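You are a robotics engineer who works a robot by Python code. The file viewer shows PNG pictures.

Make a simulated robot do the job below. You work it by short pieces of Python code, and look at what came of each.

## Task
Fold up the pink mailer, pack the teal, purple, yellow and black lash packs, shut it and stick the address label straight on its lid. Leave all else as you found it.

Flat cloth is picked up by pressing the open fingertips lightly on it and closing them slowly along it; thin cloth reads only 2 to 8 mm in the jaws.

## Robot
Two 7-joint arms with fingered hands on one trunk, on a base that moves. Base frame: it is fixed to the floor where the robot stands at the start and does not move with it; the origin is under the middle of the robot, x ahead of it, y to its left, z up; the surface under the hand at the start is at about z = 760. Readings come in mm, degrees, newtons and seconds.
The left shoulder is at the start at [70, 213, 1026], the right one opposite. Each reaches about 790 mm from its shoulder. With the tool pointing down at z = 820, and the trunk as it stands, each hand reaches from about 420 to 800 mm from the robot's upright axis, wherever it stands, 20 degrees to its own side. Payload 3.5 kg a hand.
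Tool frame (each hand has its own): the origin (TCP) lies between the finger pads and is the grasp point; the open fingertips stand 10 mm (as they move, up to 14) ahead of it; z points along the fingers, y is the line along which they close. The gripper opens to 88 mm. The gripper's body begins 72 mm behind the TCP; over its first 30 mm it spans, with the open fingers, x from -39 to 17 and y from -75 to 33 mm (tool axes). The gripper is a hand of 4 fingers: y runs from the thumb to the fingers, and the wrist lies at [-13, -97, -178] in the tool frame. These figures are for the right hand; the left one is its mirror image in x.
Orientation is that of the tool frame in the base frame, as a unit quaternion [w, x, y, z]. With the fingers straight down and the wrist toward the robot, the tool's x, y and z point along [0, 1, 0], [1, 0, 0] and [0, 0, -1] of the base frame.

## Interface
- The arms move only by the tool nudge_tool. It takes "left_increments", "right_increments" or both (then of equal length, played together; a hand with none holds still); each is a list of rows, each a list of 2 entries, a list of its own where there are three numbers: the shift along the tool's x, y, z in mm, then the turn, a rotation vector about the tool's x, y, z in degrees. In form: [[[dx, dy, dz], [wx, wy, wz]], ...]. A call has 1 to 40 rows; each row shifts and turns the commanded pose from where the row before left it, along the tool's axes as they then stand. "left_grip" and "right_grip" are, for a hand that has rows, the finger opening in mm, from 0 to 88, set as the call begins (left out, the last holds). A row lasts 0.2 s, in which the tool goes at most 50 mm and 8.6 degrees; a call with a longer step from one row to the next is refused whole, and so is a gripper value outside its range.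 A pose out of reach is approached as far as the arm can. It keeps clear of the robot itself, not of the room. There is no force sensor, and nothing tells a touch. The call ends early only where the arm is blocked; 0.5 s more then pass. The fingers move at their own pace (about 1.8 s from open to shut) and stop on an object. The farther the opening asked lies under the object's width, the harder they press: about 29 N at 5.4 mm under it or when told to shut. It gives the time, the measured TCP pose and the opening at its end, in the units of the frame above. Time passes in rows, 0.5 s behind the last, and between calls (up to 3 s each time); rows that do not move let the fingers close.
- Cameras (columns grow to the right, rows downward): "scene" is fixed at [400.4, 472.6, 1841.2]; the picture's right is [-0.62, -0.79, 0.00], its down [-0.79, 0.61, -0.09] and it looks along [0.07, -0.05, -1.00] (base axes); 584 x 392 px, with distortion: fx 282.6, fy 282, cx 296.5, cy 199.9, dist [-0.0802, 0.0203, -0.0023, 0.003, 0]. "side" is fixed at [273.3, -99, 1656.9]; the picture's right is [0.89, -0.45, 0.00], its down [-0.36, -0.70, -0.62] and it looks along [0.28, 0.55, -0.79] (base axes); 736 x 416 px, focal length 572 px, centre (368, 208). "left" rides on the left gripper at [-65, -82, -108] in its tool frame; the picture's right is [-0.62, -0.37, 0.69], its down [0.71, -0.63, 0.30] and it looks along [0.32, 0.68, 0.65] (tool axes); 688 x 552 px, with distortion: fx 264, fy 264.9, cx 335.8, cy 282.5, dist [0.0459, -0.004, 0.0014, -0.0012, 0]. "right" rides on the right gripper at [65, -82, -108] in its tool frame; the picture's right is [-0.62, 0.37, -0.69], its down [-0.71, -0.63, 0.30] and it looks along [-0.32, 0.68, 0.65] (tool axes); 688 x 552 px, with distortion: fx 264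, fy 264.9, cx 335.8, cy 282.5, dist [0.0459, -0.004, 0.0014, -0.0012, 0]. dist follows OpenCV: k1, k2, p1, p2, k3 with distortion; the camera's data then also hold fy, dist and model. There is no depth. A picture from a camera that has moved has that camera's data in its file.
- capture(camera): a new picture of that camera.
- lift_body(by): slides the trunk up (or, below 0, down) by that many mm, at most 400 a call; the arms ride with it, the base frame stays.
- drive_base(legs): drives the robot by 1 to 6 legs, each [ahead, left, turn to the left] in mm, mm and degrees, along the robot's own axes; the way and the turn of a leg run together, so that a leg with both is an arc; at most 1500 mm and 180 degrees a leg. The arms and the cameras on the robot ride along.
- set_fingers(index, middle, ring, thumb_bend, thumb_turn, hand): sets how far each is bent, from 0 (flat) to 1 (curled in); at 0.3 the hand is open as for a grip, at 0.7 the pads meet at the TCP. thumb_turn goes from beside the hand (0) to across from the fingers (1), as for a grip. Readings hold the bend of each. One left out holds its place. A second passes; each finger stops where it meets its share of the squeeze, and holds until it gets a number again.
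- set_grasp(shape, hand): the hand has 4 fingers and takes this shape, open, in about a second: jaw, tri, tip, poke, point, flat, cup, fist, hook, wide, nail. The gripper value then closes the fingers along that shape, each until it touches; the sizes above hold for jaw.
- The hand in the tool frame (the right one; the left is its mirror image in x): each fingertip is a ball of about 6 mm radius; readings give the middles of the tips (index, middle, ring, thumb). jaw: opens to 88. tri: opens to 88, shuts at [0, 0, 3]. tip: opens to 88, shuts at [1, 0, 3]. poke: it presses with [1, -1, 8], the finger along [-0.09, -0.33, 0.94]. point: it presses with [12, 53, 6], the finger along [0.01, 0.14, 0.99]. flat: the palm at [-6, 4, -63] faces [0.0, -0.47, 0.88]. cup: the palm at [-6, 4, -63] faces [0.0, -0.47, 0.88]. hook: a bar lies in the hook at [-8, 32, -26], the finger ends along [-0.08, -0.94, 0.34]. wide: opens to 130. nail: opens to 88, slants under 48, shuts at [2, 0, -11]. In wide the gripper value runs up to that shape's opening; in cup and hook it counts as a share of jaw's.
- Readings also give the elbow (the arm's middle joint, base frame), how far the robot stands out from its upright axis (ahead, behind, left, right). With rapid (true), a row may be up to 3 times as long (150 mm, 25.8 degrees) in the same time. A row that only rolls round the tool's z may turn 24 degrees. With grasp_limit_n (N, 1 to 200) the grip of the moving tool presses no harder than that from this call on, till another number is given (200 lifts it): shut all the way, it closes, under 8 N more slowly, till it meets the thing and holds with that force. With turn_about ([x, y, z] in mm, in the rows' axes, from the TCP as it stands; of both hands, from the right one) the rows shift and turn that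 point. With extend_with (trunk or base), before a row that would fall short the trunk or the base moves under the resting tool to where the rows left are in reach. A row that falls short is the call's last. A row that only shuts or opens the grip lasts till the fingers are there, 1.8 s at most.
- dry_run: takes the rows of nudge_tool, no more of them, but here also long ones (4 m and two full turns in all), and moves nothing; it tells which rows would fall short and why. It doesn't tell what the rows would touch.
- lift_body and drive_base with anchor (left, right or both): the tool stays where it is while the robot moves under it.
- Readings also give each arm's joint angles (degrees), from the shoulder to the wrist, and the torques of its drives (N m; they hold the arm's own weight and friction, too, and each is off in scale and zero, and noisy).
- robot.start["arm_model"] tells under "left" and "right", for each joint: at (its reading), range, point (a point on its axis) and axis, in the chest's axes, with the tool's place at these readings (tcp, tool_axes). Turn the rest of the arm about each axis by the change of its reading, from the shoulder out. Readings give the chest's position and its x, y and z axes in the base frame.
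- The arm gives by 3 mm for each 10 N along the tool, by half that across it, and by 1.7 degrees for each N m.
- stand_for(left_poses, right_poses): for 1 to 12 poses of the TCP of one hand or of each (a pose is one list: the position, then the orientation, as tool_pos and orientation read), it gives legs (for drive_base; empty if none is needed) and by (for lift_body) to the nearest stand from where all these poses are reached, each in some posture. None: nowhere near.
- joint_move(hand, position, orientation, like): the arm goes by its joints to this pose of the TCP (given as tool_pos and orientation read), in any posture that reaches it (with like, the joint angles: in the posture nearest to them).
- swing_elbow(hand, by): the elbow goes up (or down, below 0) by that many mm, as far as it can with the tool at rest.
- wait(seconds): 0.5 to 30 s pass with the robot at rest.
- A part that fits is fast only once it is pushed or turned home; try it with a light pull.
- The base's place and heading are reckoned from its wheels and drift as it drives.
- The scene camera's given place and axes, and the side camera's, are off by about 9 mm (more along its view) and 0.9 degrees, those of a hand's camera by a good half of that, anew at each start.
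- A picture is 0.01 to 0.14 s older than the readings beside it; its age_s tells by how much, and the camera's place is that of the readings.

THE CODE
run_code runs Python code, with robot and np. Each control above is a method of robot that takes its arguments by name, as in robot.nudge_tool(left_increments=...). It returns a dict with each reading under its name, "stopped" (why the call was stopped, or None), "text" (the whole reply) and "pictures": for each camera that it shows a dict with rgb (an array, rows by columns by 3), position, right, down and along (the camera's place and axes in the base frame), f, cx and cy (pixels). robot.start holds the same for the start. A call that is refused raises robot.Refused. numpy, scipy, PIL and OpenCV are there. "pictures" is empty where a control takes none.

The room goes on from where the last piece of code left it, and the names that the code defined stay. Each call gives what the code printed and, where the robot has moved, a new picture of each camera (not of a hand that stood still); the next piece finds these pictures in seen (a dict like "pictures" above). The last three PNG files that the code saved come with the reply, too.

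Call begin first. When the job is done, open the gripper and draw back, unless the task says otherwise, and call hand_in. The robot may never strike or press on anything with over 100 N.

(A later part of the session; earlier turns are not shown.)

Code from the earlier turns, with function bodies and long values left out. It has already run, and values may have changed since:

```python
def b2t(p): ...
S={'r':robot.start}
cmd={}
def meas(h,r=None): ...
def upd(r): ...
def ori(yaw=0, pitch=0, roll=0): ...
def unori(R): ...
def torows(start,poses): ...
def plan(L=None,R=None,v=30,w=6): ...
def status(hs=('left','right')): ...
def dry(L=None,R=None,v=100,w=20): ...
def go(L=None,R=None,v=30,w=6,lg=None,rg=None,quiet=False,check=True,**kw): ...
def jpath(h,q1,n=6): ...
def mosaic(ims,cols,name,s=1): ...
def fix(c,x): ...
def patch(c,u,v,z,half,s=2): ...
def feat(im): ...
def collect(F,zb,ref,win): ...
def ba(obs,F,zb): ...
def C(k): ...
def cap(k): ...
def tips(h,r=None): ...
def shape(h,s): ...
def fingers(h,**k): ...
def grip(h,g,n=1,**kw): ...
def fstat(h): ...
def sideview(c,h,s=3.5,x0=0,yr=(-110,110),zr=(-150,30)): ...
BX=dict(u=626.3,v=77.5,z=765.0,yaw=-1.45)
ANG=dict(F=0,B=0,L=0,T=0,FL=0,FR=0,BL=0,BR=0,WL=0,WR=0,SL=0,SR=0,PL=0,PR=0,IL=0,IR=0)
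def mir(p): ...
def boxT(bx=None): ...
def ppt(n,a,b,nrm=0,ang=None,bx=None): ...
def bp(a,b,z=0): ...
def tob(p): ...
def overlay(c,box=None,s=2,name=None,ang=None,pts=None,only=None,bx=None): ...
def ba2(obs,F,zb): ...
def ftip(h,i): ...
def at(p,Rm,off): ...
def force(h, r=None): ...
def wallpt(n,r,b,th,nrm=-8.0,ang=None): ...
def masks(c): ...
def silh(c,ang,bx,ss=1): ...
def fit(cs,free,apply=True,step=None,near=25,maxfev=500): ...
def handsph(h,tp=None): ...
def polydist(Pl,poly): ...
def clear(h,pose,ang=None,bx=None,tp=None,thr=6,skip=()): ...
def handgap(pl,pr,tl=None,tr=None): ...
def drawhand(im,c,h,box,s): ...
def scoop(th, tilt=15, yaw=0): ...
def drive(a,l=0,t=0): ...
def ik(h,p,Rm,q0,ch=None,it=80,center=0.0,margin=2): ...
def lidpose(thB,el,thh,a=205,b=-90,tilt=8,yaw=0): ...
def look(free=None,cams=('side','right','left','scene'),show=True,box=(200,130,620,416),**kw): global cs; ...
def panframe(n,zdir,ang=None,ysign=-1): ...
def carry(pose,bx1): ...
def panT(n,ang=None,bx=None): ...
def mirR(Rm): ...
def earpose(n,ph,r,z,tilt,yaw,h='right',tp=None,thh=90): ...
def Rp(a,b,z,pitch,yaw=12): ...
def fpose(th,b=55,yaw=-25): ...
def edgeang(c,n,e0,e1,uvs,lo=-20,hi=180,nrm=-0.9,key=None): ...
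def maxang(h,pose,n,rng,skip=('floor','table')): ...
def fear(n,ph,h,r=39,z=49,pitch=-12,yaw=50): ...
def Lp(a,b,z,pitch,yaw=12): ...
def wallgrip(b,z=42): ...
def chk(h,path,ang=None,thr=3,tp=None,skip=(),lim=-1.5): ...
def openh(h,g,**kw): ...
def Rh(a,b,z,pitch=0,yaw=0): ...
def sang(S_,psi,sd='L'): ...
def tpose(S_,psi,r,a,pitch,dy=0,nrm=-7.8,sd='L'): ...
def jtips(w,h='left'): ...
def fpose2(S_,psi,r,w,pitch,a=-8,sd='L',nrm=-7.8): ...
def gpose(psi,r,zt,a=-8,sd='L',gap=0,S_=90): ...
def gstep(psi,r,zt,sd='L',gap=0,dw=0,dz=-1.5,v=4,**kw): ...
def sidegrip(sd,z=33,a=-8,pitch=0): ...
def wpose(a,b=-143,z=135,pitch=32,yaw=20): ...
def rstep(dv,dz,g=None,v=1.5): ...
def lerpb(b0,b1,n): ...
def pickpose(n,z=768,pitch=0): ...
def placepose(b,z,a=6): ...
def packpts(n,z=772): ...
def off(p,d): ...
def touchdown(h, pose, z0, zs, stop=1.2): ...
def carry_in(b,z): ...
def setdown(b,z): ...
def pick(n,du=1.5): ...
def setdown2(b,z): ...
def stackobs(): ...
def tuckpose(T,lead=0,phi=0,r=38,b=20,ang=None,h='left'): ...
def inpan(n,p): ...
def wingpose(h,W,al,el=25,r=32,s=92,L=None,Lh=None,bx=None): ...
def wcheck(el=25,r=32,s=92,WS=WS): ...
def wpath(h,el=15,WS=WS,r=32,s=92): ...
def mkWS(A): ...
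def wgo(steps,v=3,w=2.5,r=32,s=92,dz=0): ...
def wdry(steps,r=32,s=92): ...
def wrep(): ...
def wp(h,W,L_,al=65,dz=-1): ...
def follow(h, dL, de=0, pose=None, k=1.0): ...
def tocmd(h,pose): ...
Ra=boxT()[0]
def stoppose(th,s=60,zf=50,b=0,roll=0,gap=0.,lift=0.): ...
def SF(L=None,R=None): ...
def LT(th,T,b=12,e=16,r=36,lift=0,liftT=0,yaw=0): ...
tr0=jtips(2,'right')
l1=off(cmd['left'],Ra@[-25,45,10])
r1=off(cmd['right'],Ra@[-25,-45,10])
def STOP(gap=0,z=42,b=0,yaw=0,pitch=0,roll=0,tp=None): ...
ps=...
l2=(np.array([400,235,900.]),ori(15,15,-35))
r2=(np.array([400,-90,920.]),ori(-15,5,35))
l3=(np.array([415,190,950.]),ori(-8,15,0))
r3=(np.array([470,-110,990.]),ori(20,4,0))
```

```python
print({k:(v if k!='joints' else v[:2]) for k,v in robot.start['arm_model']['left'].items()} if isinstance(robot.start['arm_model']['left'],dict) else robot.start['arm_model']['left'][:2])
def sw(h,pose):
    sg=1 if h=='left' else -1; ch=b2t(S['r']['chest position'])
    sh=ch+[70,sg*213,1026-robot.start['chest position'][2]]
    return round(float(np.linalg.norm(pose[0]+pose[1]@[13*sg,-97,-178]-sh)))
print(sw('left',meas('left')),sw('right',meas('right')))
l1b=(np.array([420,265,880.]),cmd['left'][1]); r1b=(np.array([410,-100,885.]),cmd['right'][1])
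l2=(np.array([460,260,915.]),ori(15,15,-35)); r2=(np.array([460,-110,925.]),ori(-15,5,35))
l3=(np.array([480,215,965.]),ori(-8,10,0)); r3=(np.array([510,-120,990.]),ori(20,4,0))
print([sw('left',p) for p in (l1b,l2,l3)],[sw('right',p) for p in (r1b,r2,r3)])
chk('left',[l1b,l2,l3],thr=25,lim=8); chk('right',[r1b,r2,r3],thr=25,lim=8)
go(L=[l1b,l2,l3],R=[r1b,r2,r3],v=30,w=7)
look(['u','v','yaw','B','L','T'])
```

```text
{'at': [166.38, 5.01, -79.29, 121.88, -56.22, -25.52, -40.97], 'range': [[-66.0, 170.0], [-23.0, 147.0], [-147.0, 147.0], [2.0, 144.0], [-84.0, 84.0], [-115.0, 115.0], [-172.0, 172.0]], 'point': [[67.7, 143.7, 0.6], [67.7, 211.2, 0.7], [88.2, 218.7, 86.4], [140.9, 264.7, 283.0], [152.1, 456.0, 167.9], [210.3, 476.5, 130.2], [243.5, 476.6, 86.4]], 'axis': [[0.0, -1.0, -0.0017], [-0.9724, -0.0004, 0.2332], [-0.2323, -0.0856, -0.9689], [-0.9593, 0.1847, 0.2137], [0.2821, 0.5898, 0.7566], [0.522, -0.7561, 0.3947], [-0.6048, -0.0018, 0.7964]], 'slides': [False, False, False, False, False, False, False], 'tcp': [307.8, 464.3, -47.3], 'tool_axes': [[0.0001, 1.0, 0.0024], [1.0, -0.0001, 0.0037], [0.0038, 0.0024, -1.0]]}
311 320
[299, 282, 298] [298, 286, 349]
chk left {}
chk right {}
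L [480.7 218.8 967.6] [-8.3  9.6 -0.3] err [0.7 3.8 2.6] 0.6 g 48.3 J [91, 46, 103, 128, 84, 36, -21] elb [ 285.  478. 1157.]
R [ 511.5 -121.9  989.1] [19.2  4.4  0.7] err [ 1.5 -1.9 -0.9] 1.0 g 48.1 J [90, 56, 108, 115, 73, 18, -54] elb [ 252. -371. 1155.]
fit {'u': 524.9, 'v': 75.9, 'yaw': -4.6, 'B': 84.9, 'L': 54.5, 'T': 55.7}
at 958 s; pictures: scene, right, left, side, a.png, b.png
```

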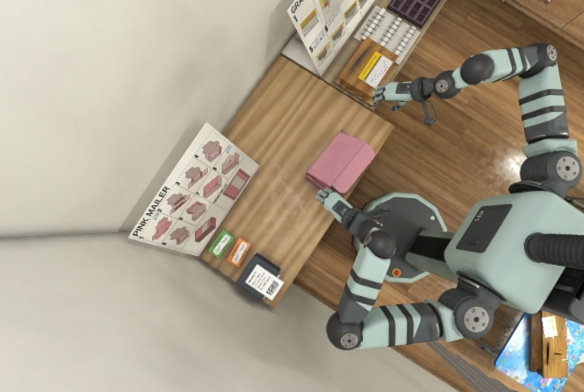

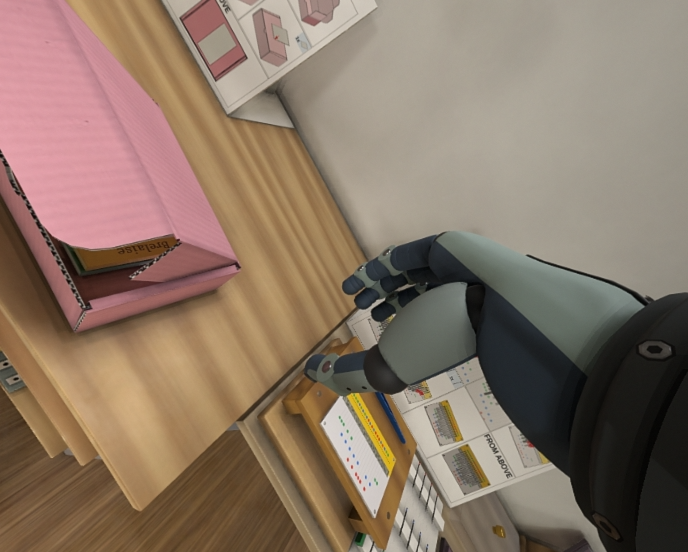

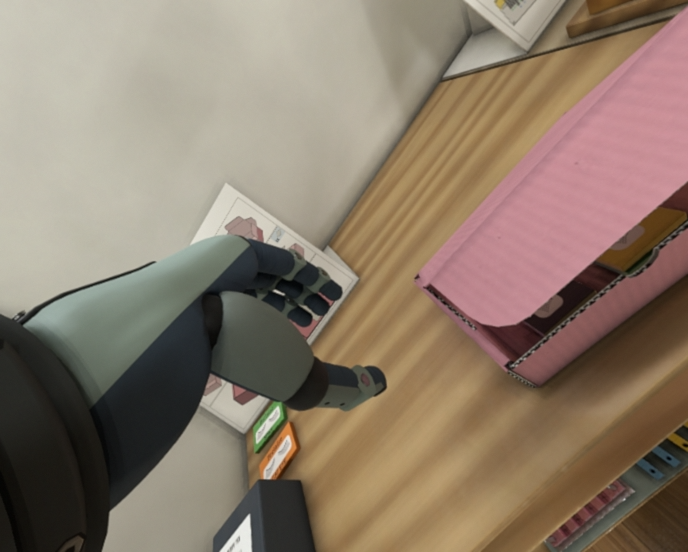

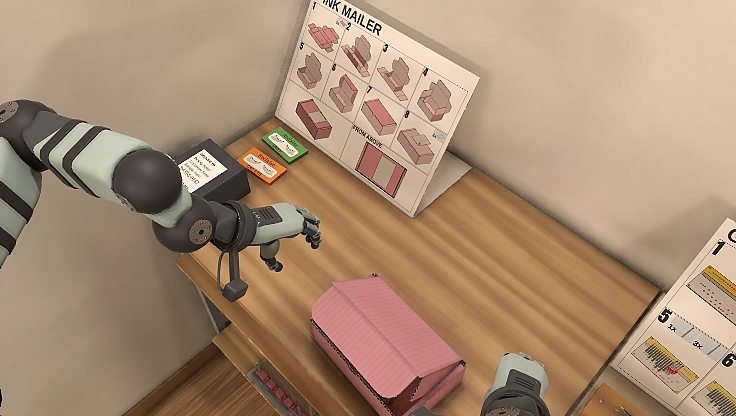

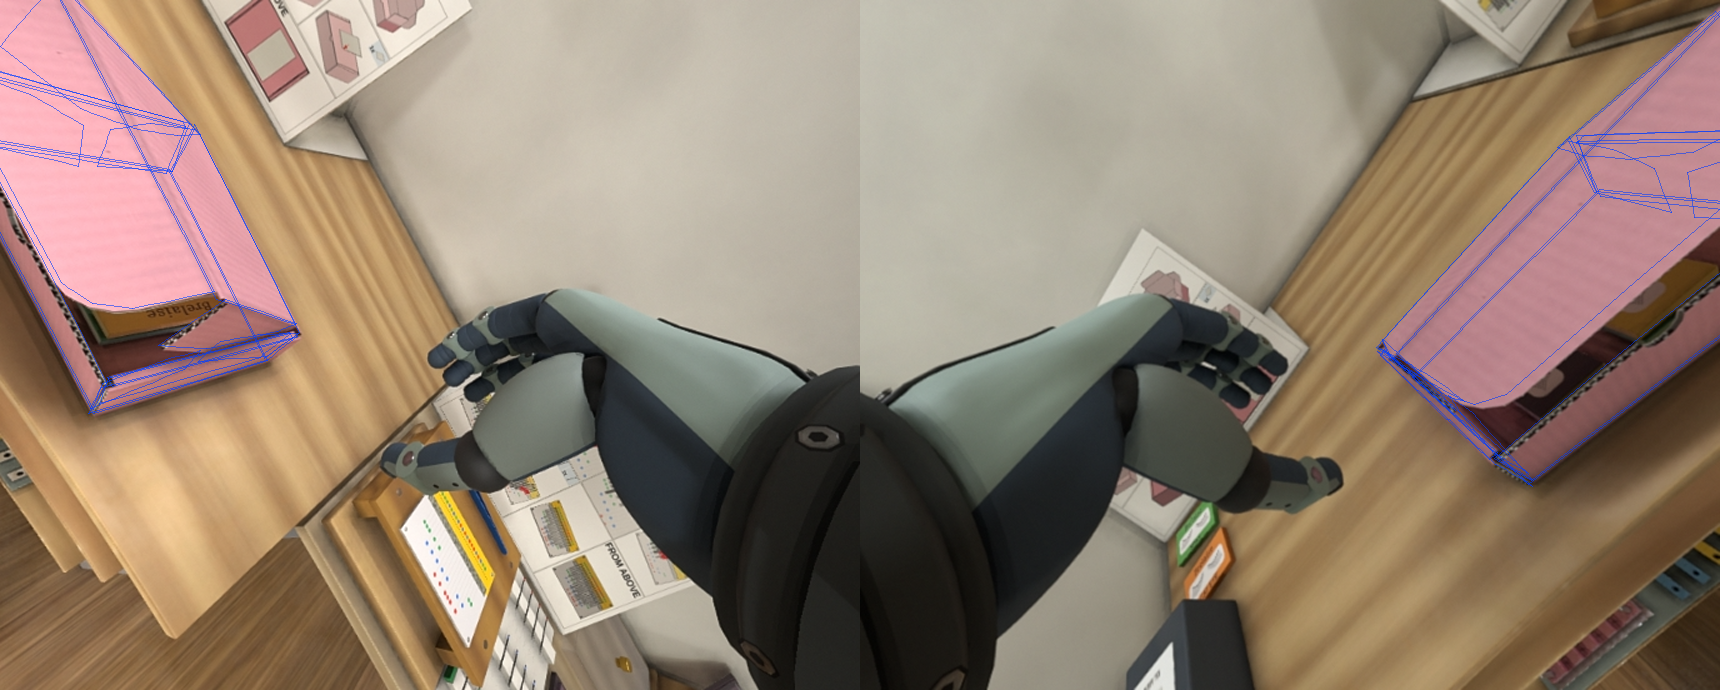

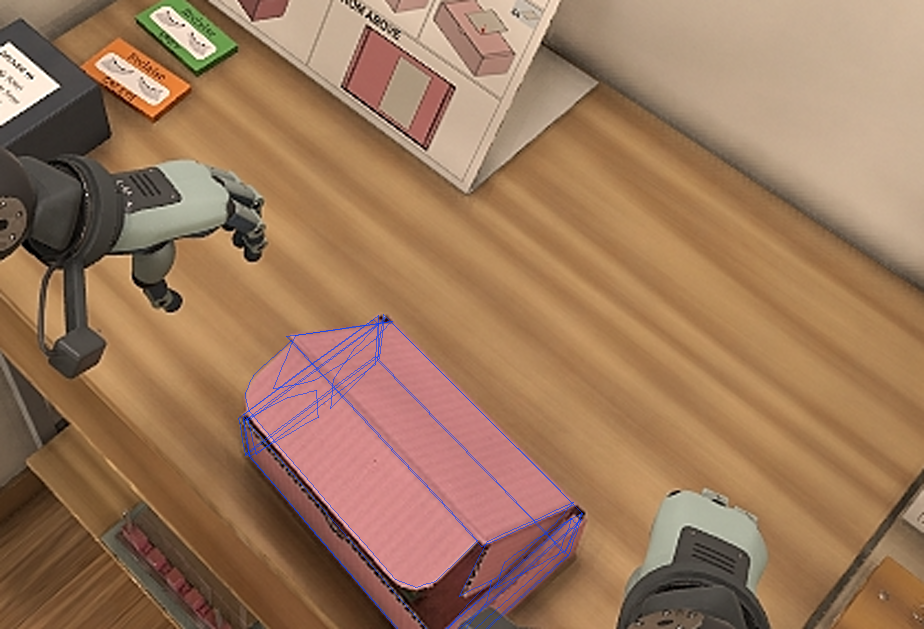

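```python
ANG['T']=58; ANG['L']=53.5
th0=180-ANG['B']-ANG['L']; print(th0)
def shift(ps,du): return [off(p,[-du,0,0]) for p in ps]
Ls=[off(LT(th0,58)[0],[0,0,45]),LT(th0,58)[0],LT(30,62)[0],LT(30,100)[0],LT(21,100)[0],LT(0,100)[0]]
for yaw,pitch,roll in ((90,0,0),(90,15,0),(0,-10,15)):
    ps=STOP(0,44,-8,yaw,pitch,roll)
    Rs=[(np.array([600,-40,960.]),ps[1]),off(ps,[15,0,110]),off(ps,[8,0,0]),ps]
    for du in (0,30,60):
        out=plan(None,[off(cmd['right'],[0,0,0])]+shift(Rs,du),40,10)
        d=robot.dry_run(right_increments=torows(cmd['right'],out['right'])); print((yaw,pitch,roll),du,len(out['right']),d['text'].split('\n')[0][:330])
for du in (0,30,60):
    out=plan(shift(Ls,du),None,40,10)
    d=robot.dry_run(left_increments=torows(cmd['left'],out['left'])); print('L',du,len(out['left']),d['text'].split('\n')[0][:330])
```

```text
41.56457500298326
(90, 0, 0) 0 15 every row is in reach
(90, 0, 0) 30 15 every row is in reach
(90, 0, 0) 60 15 every row is in reach
(90, 15, 0) 0 15 every row is in reach
(90, 15, 0) 30 15 every row is in reach
(90, 15, 0) 60 15 every row is in reach
(0, -10, 15) 0 12 every row is in reach
(0, -10, 15) 30 12 every row is in reach
(0, -10, 15) 60 12 every row is in reach
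L 0 15 left hand would fall short: row 11, 12, 13, 14, 15 (row 11: joint 5 at its end (1 is at the shoulder); short by 3.0 mm and 7.0 degrees; another posture of the arm reaches the last pose; with extend_with the robot looks for a place from which the rows are in reach)
L 30 15 left hand would fall short: row 10, 11, 12, 13, 14, 15 (row 10: the arm would meet the robot's body; short by 2.0 mm and 4.0 degrees; another posture of the arm reaches the last pose; with extend_with the robot looks for a place from which the rows are in reach)
L 60 15 left hand would fall short: row 10, 11, 12, 13, 14, 15 (row 10: the arm would meet the robot's body; short by 4.0 mm and 8.0 degrees; another posture of the arm reaches the last pose; with extend_with the robot looks for a place from which the rows are in reach)
at 958 s; pictures: scene, side
```

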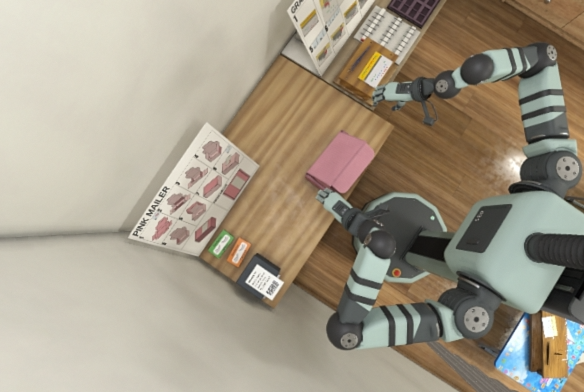

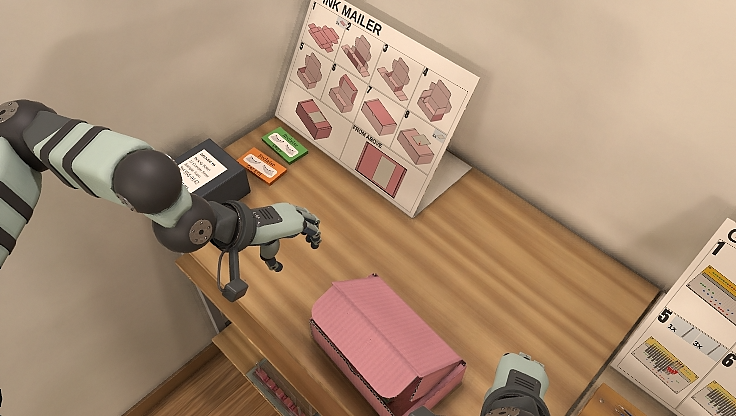

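```python
def LT(th,T,b=12,e=16,r=36,lift=0,liftT=0,roll=0):
    an={'L':180-ANG['B']-th,'T':T}
    pf=ppt('L',258.7-e,b,-(7.9+lift),an); pt=ppt('T',258.7+r,b,-(7.9+lift+liftT),an)
    d=pf-pt; D=np.linalg.norm(d); y=d/D; bl=boxT()[0][:,1]; z=np.cross(bl,y)
    if z[2]>0: z=-z
    z=z*np.cos(np.radians(roll))-bl*np.sin(np.radians(roll))
    x=np.cross(y,z); Rm=np.c_[x,y,z]
    return at((pt+pf)/2,Rm,np.array([0.,0,3.])),D-12
for b in (15,35):
  for roll in (0,15,28):
    Ls=[off(LT(th0,58,b,roll=roll)[0],[0,0,45])]+[LT(th,T,b,roll=roll)[0] for th,T in ((th0,58),(30,62),(30,100),(20,102))]
    for du in (-40,0):
        out=plan(shift(Ls,du),None,40,6)
        d=robot.dry_run(left_increments=torows(cmd['left'],out['left'])); print(b,roll,du,len(out['left']),d['text'].split('\n')[0][:200])
```

```text
15 0 -40 16 every row is in reach
15 0 0 16 left hand would fall short: row 14, 15, 16 (row 14: joint 2, 5 at its end (1 is at the shoulder); short by 2.0 mm and 5.0 degrees; another posture of the arm reaches the last pose; with extend_with th
15 15 -40 16 every row is in reach
15 15 0 16 every row is in reach
15 28 -40 18 every row is in reach
15 28 0 18 every row is in reach
35 0 -40 15 every row is in reach
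35 0 0 15 left hand would fall short: row 13, 14, 15 (row 13: joint 5 at its end (1 is at the shoulder); short by 2.0 mm and 5.0 degrees; another posture of the arm reaches the last pose; with extend_with the r
35 15 -40 16 every row is in reach
35 15 0 16 every row is in reach
35 28 -40 18 every row is in reach
35 28 0 18 every row is in reach
at 958 s; pictures: scene, side
```

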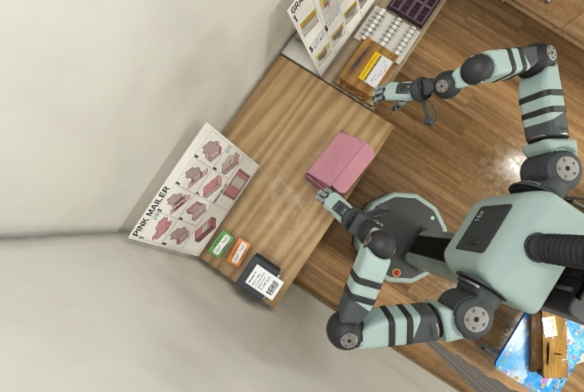

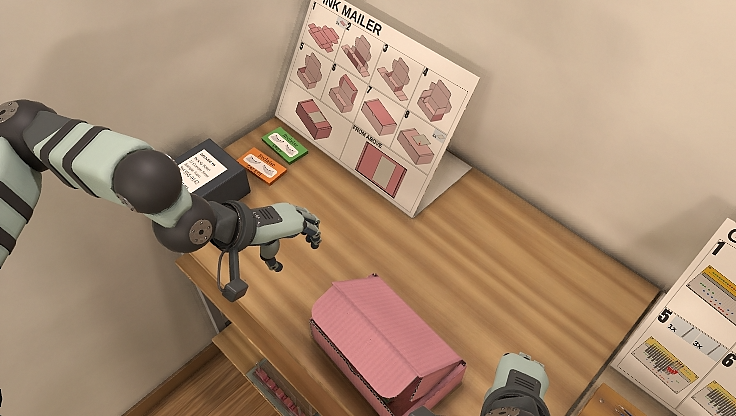

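```python
Z=[[[0,0,0],[0,0,0]]]*2
upd(robot.nudge_tool(left_increments=Z,right_increments=Z,left_grip=41,right_grip=0,grasp_limit_n=200)); upd(robot.wait(seconds=1))
for h in cmd: fstat(h)
bL=22
def LTp(th,T,**k): return LT(th,T,bL,roll=15,**k)[0]
p0=LTp(th0,58)
pathL=[off(p0,[0,40,50]),off(p0,[0,0,16])]
ps=STOP(0,44,bL-17,90,8,0,tp=np.array(S['r']['right_fingertips'])); print(S['stopc'],ps[0].round())
pathR=[(np.array([600,-50,985.]),ori(BX['yaw']+70,5,0)),off(ps,[30,-20,100])]
chk('left',pathL,thr=15,lim=5); chk('right',pathR,thr=25,lim=10)
go(L=pathL,R=pathR,v=30,w=7)
look(['u','v','yaw','B','L','T'])
print(clear('left',meas('left'),thr=25))
```

```text
left jaw 40.8 [0.52, 0.51, 0.51, 0.52, 1.0] [[-4.8, 26.4, 2.5], [9.5, 26.4, 4.4], [23.7, 27.1, -1.0], [-0.4, -26.7, 3.4]]
right jaw 0.0 [0.72, 0.72, 0.71, 0.77, 1.0] [[5.3, -1.0, 2.4], [-9.6, 0.0, 2.4], [-23.5, 3.0, 0.2], [-0.7, 5.2, -0.9]]
('index', array([64.3, 10. ])) [610.  74. 807.]
chk left {'middletip/L': 9, 'ringtip/L': 11, 'middletip/T': 11, 'ringtip/T': 12, 'indextip/L': 13, 'indextip/T': 14}
chk right {}
L [493.4 101.8 930.5] [ -4.9  -2.5 -15.2] err [0.5 0.5 4.3] 0.5 g 41.0 J [93, 31, 90, 111, 67, 27, -14] elb [ 330.  411. 1165.]
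R [645.7  51.4 908.7] [84.5  8.5 -0.1] err [ 5.8 -2.7  1.7] 1.1 g 0.0 J [87, -3, 50, 12, 12, -69, -98] elb [ 353. -102. 1118.]
fit {'u': 525.4, 'v': 75.8, 'yaw': -4.4, 'B': 83.4, 'L': 57.8, 'T': 50.0}
{'indextip/L': 21, 'middletip/L': 17, 'ringtip/L': 19, 'indextip/T': 21, 'middletip/T': 17, 'ringtip/T': 19, 'thumbtip/T': 21}
at 965 s; pictures: scene, right, left, side, a.png, b.png
```

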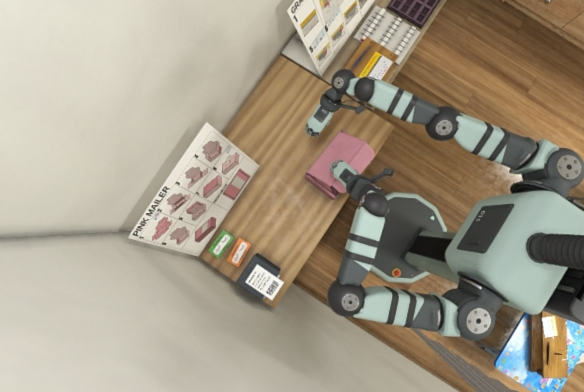

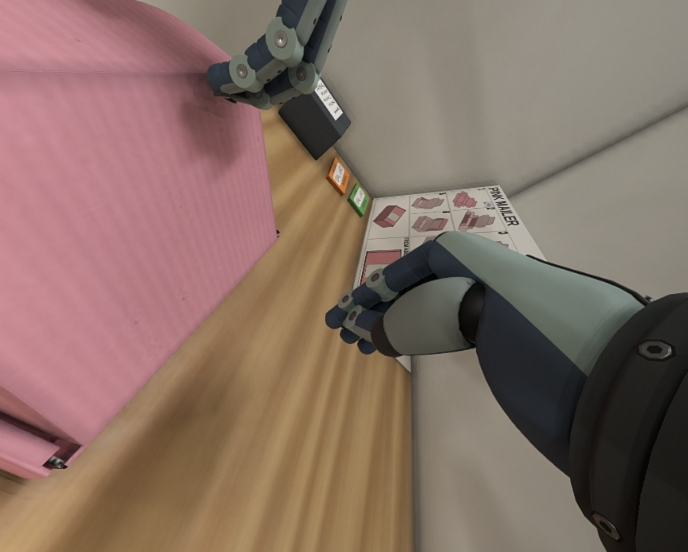

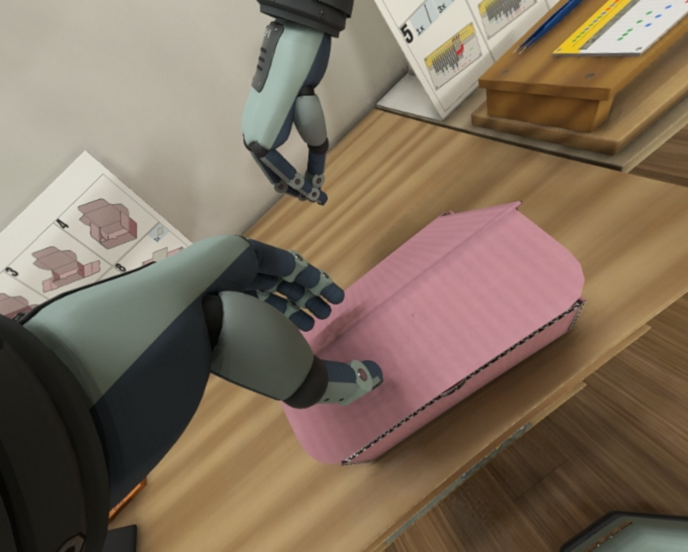

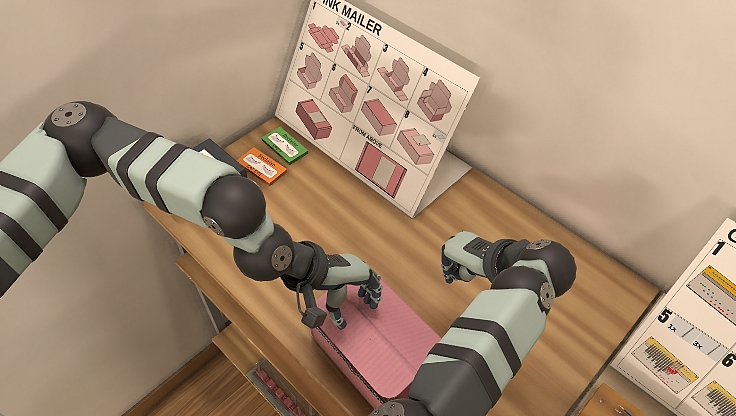

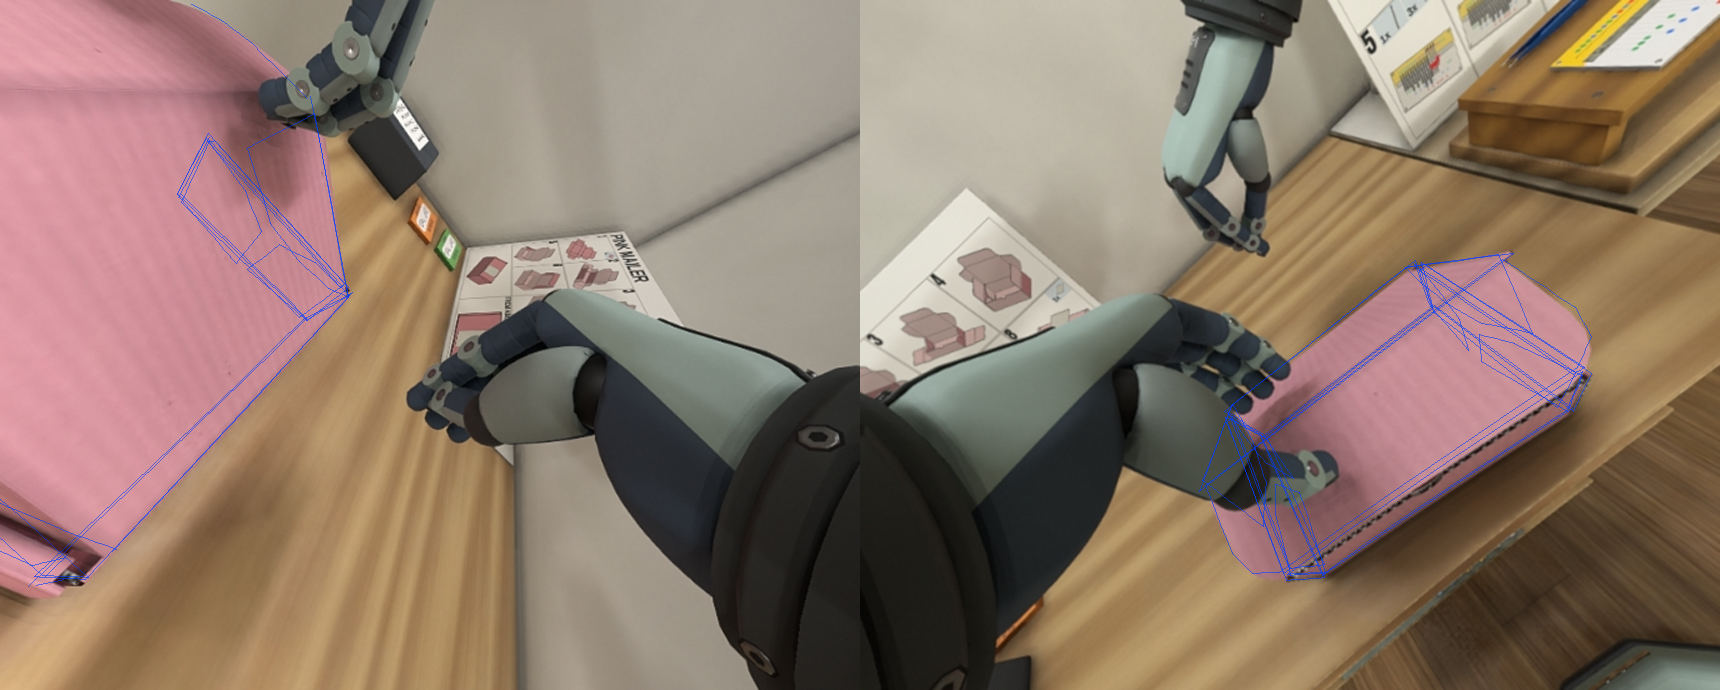

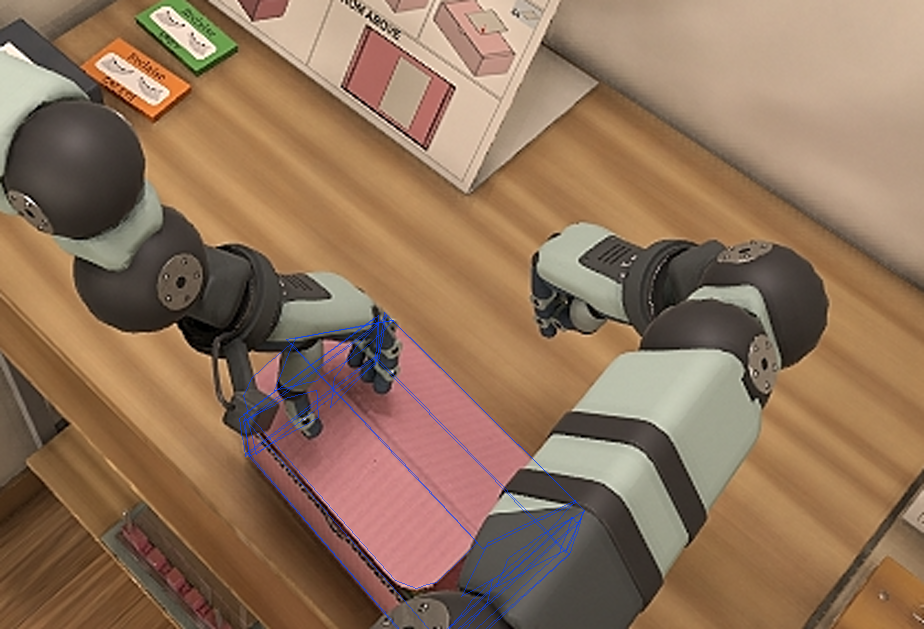

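```python
openh('right',20); openh('right',5); fstat('right')
ANG.update(B=84.5,L=54.5,T=56); BX.update(u=525.2,v=75.5,yaw=-4.5)
EL=meas('left')[0]-cmd['left'][0]; print(EL)
def LTc(th,T,**k): return off(LTp(th,T,**k),-EL)
go(L=[LTc(41,57,lift=2),LTc(36,59),LTc(30,62)],v=4,w=2.5)
ANG.update(L=180-ANG['B']-30,T=62)
look(['u','v','yaw','L','T'])
print(clear('left',meas('left'),thr=8),[inpan('L',t) for t in tips('left')[:3]],inpan('T',tips('left')[3]))
```

```text
right jaw 4.7 [0.67, 0.68, 0.67, 0.68, 1.0] [[5.5, 8.6, 3.8], [-9.3, 8.2, 3.1], [-22.7, 8.9, -0.8], [-0.5, -9.3, 2.4]]
[1.46677651 1.51794257 4.34485669]
L [478.9 102.9 885.9] [ -4.9  11.9 -15.1] err [1.  2.4 4.2] 0.6 g 41.3 J [83, 35, 83, 121, 50, 54, -25] elb [ 317.  432. 1121.]
fit {'u': 525.8, 'v': 75.4, 'yaw': -4.1, 'L': 68.5, 'T': 51.1}
{'indextip/L': 7, 'middletip/L': 3, 'ringtip/L': 4, 'thumbtip/T': 1} [array([244. ,  18.4, -14.4]), array([241.3,  32. , -10.9]), array([240.6,  46.8, -11.9])] [292.4  23.1  -8.3]
at 972 s; pictures: scene, right, left, side, a.png, b.png
```

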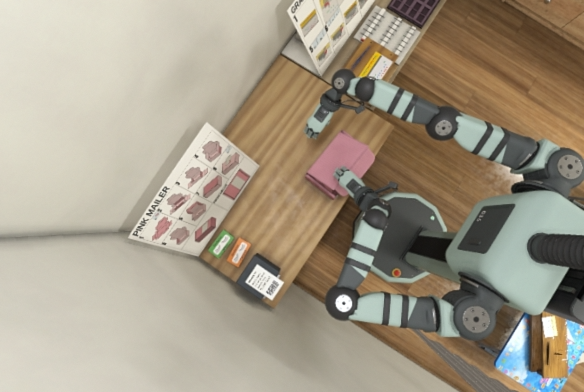

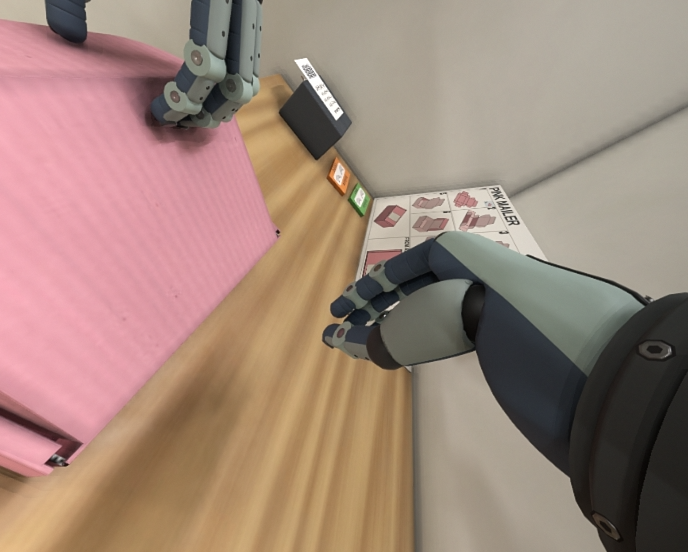

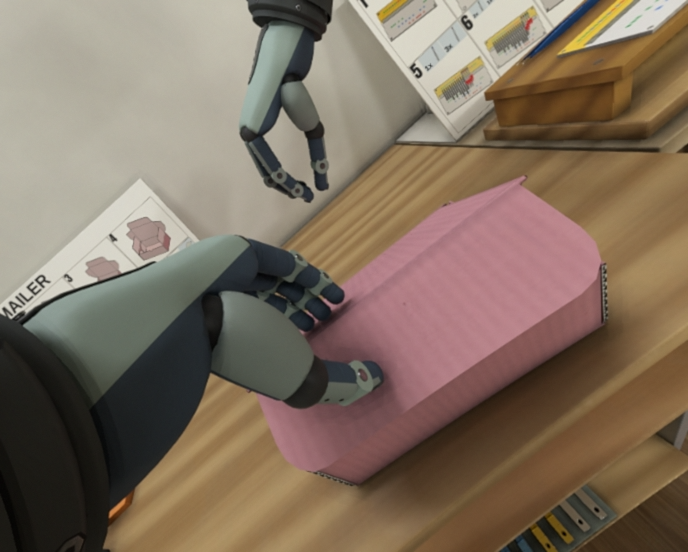

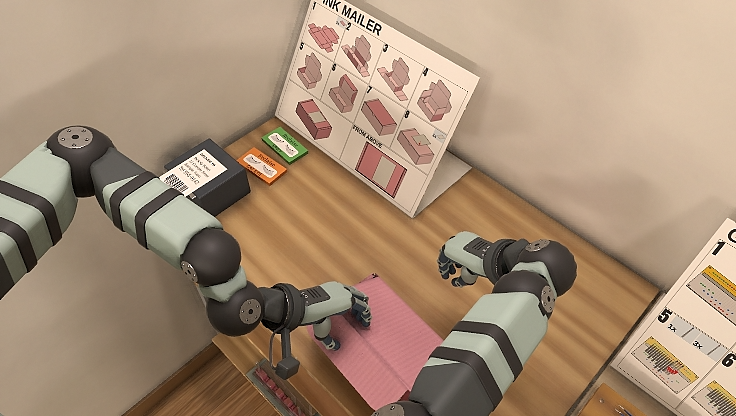

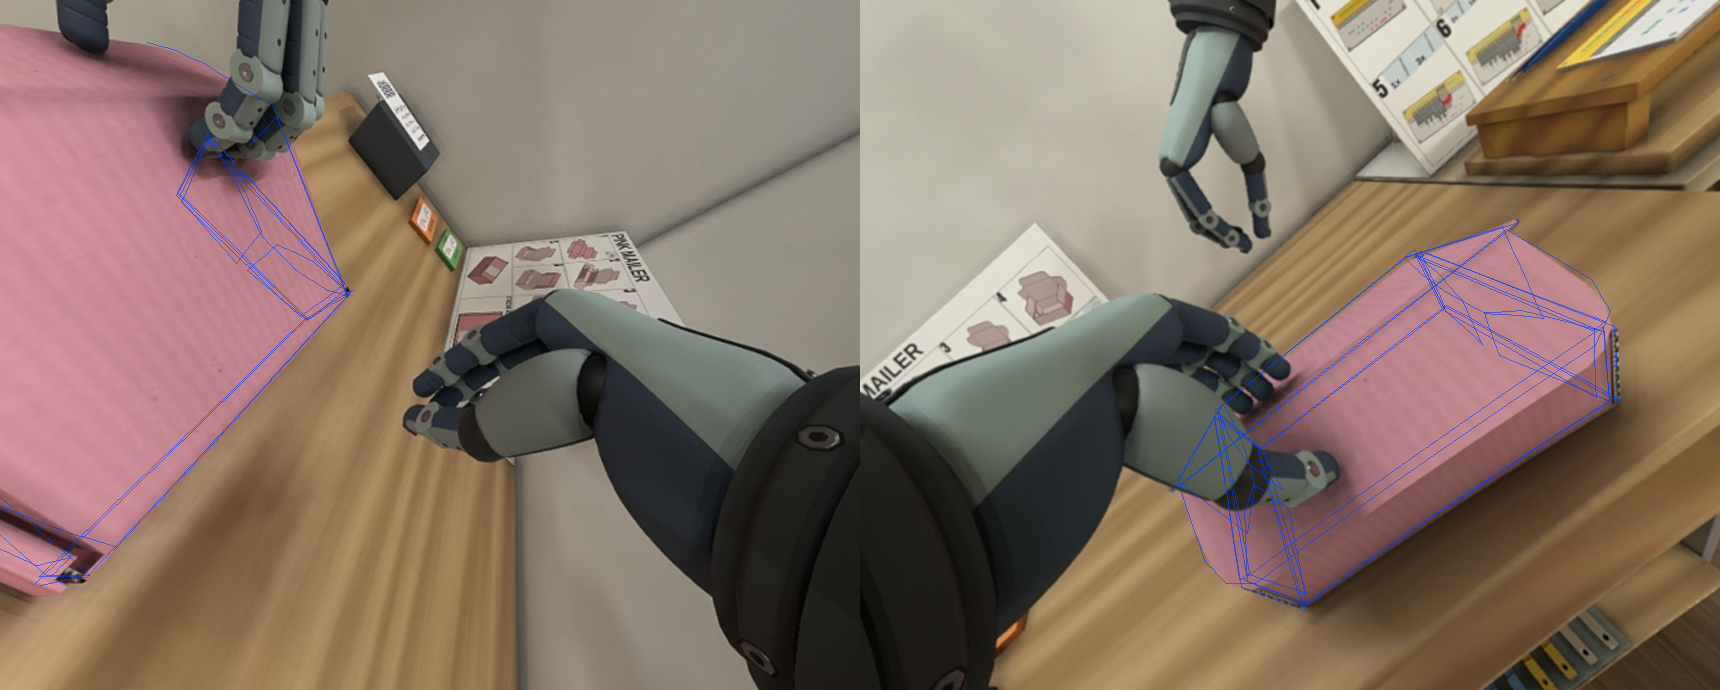

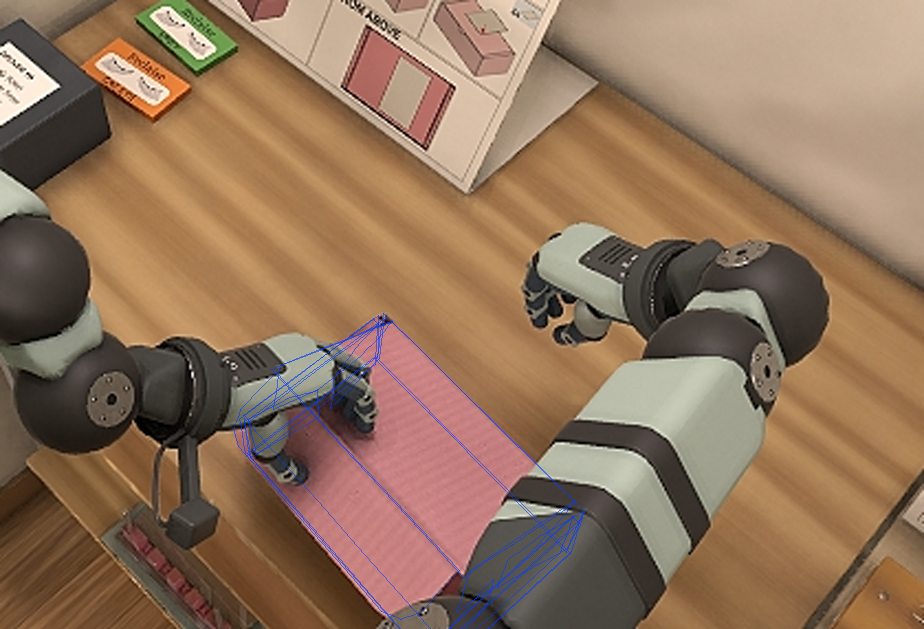

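```python
tr=np.array(S['r']['right_fingertips'])
ps=STOP(0,42,bL-17,90,8,0,tp=tr); print(S['stopc'],ps[0].round())
ua=boxT()[0][:,0]
pathR=[off(ps,ua*18+[0,0,40]),off(ps,ua*12)]
chk('right',pathR,thr=25,lim=4)
print(handgap(meas('left'),ps))
go(R=pathR,v=12,w=3)
ER=meas('right')[0]-cmd['right'][0]
go(R=[off(ps,ua*7-ER)],v=4)
look()
print(clear('right',meas('right'),thr=20))
```

```text
('index', array([61.3, 21. ])) [611.  74. 805.]
chk right {'indextip/B': 15, 'indextip/L': 17, 'index/B': 12, 'thumbtip/B': 21, 'index/L': 13, 'thumbtip/L': 23, 'thumb/B': 17, 'thumb/L': 17}
(79, 'ring', 'palm')
10 rows; right hand would fall short: row 5, 8 (row 5: the arm is stretched; short by 12.0 mm and 0.0 degrees; the last pose is in reach with the trunk moved by -50.0 mm; with extend_with the robot looks for a place from which the rows are in reach)
right fingertips at the last pose, as now bent (base frame): [[569.0, 267.0, 804.0], [582.0, 269.0, 805.0], [596.0, 273.0, 808.0], [577.0, 250.0, 803.0]]
Traceback (most recent call last):
  File "code159", line 7, in <module>
    go(R=pathR,v=12,w=3)
    ~~^^^^^^^^^^^^^^^^^^
  File "code6", line 8, in go
    print(len(idx),'rows;',d['text'][:600]); raise RuntimeError('dry run short')
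                                             ^^^^^^^^^^^^^^^^^^^^^^^^^^^^^^^^^^^
RuntimeError: dry run short
at 972 s; pictures: scene, side
```

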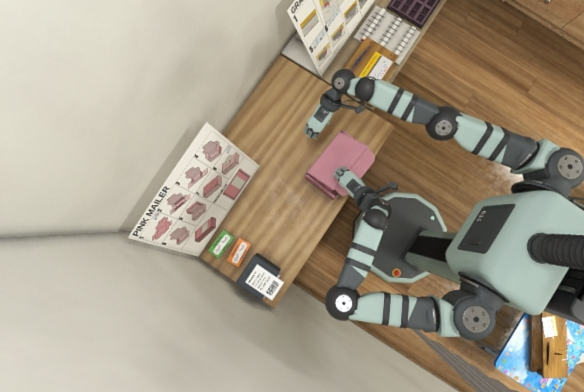

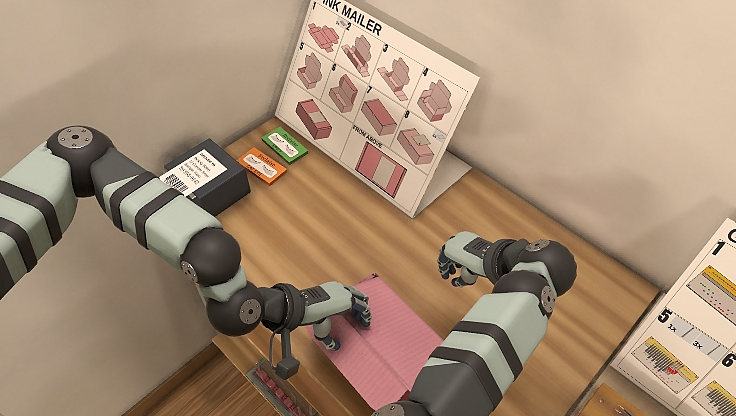

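```python
for yaw,pitch,roll in ((82,8,0),(78,5,0),(82,8,-5),(75,0,0)):
    ps=STOP(0,42,bL-12,yaw,pitch,roll,tp=tr); 
    pathR=[off(ps,ua*10+[0,0,90]),off(ps,ua*9+[0,0,40]),off(ps,ua*8)]
    out=plan(None,pathR,12,3); d=robot.dry_run(right_increments=torows(cmd['right'],out['right']))
    print((yaw,pitch,roll),S['stopc'],sw('right',pathR[-1]),clear('right',ps,thr=20),handgap(meas('left'),ps),d['text'].split('\n')[0][:200])
print(sw('right',meas('right')))
```

```text
(82, 8, 0) ('index', array([62.3, 26. ])) 579 {'index/B': 0, 'indextip/B': 2, 'middle/B': 15, 'middletip/B': 17, 'thenar/B': 18, 'thumb/B': 0, 'thumbtip/B': 6, 'cam/L': 17, 'index/L': 1, 'indextip/L': 19, 'middle/L': 15, 'thenar/L': 17, 'thumb/L': 0, 'cam/WR': 19} (77, 'index', 'palm') every row is in reach
(78, 5, 0) ('thumb', array([55.3, -9. ])) 573 {'index/B': 2, 'indextip/B': 3, 'middle/B': 16, 'middletip/B': 17, 'thenar/B': 19, 'thumb/B': -1, 'thumbtip/B': 5, 'cam/L': 20, 'index/L': 3, 'indextip/L': 19, 'middle/L': 16, 'thenar/L': 18, 'thumb/L': -1} (68, 'index', 'cam') every row is in reach
(82, 8, -5) ('index', array([61.3, 27. ])) 566 {'index/B': 0, 'indextip/B': 4, 'middle/B': 14, 'middletip/B': 18, 'thenar/B': 17, 'thumb/B': -1, 'thumbtip/B': 7, 'cam/L': 8, 'index/L': 0, 'indextip/L': 19, 'middle/L': 15, 'thenar/L': 15, 'thumb/L': -1, 'cam/T': 15, 'cam/WR': 11} (71, 'index', 'palm') every row is in reach
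(75, 0, 0) ('thumb', array([57.3, -8. ])) 574 {'index/B': 4, 'indextip/B': 4, 'middle/B': 18, 'middletip/B': 19, 'thumb/B': 0, 'thumbtip/B': 6, 'index/L': 5, 'middle/L': 19, 'thenar/L': 20, 'thumb/L': 0, 'thumbtip/L': 19} (55, 'index', 'cam') every row is in reach
592
at 972 s; pictures: scene, side
```

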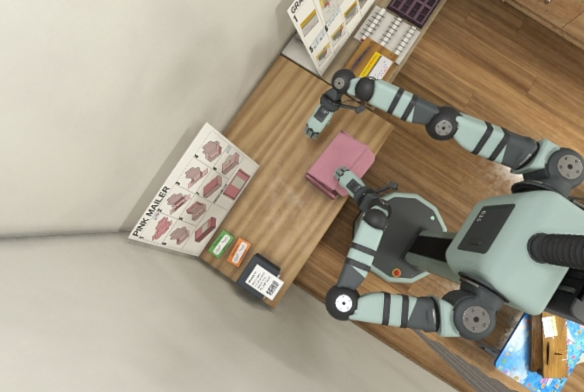

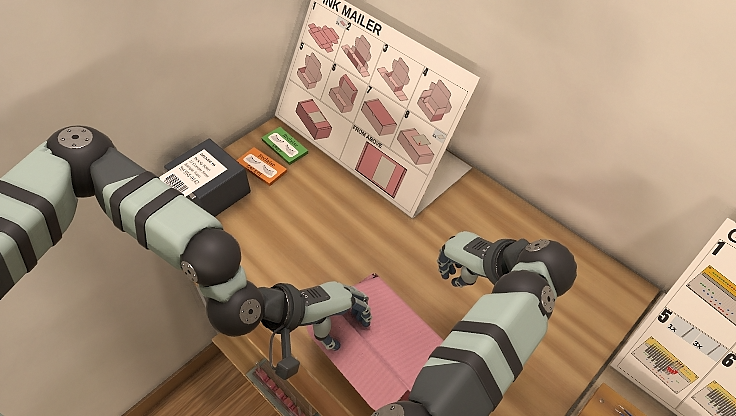

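```python
ps=STOP(0,42,14,82,8,0,tp=tr)
pathR=[off(ps,ua*10+[0,0,90]),off(ps,ua*9+[0,0,40]),off(ps,ua*8)]
go(R=pathR,v=12,w=3)
ER=meas('right')[0]-cmd['right'][0]
go(R=[off(ps,ua*6-ER)],v=3)
look()
print(clear('right',meas('right'),thr=20)); status()
```

```text
R [620.8  79.8 806.9] [77.1  8.5 -0. ] err [ 3.2 -3.   1.9] 0.9 g 4.7 J [80, 2, 64, 29, 23, -43, -110] elb [ 350. -123. 1091.]
R [615.7  83.4 805.3] [77.1  8.5 -0. ] err [ 3.4 -2.7  2.2] 0.9 g 4.7 J [81, 3, 65, 33, 24, -40, -110] elb [ 354. -132. 1093.]
{'index/B': 6, 'indextip/B': 9, 'thenar/B': 20, 'thumb/B': 6, 'thumbtip/B': 12, 'cam/L': 19, 'index/L': 7, 'thenar/L': 20, 'thumb/L': 6}
L [479.  102.7 886. ] [ -4.9  11.8 -15.1] err [1.  2.3 4.3] 0.7 g 40.8 J [84, 35, 83, 121, 50, 54, -25] elb [ 315.  431. 1120.]
R [615.7  83.4 805.3] [77.1  8.5 -0. ] err [ 3.4 -2.7  2.2] 0.9 g 4.7 J [81, 3, 65, 33, 24, -40, -110] elb [ 354. -132. 1093.]
at 977 s; pictures: scene, right, side, a.png, b.png
```

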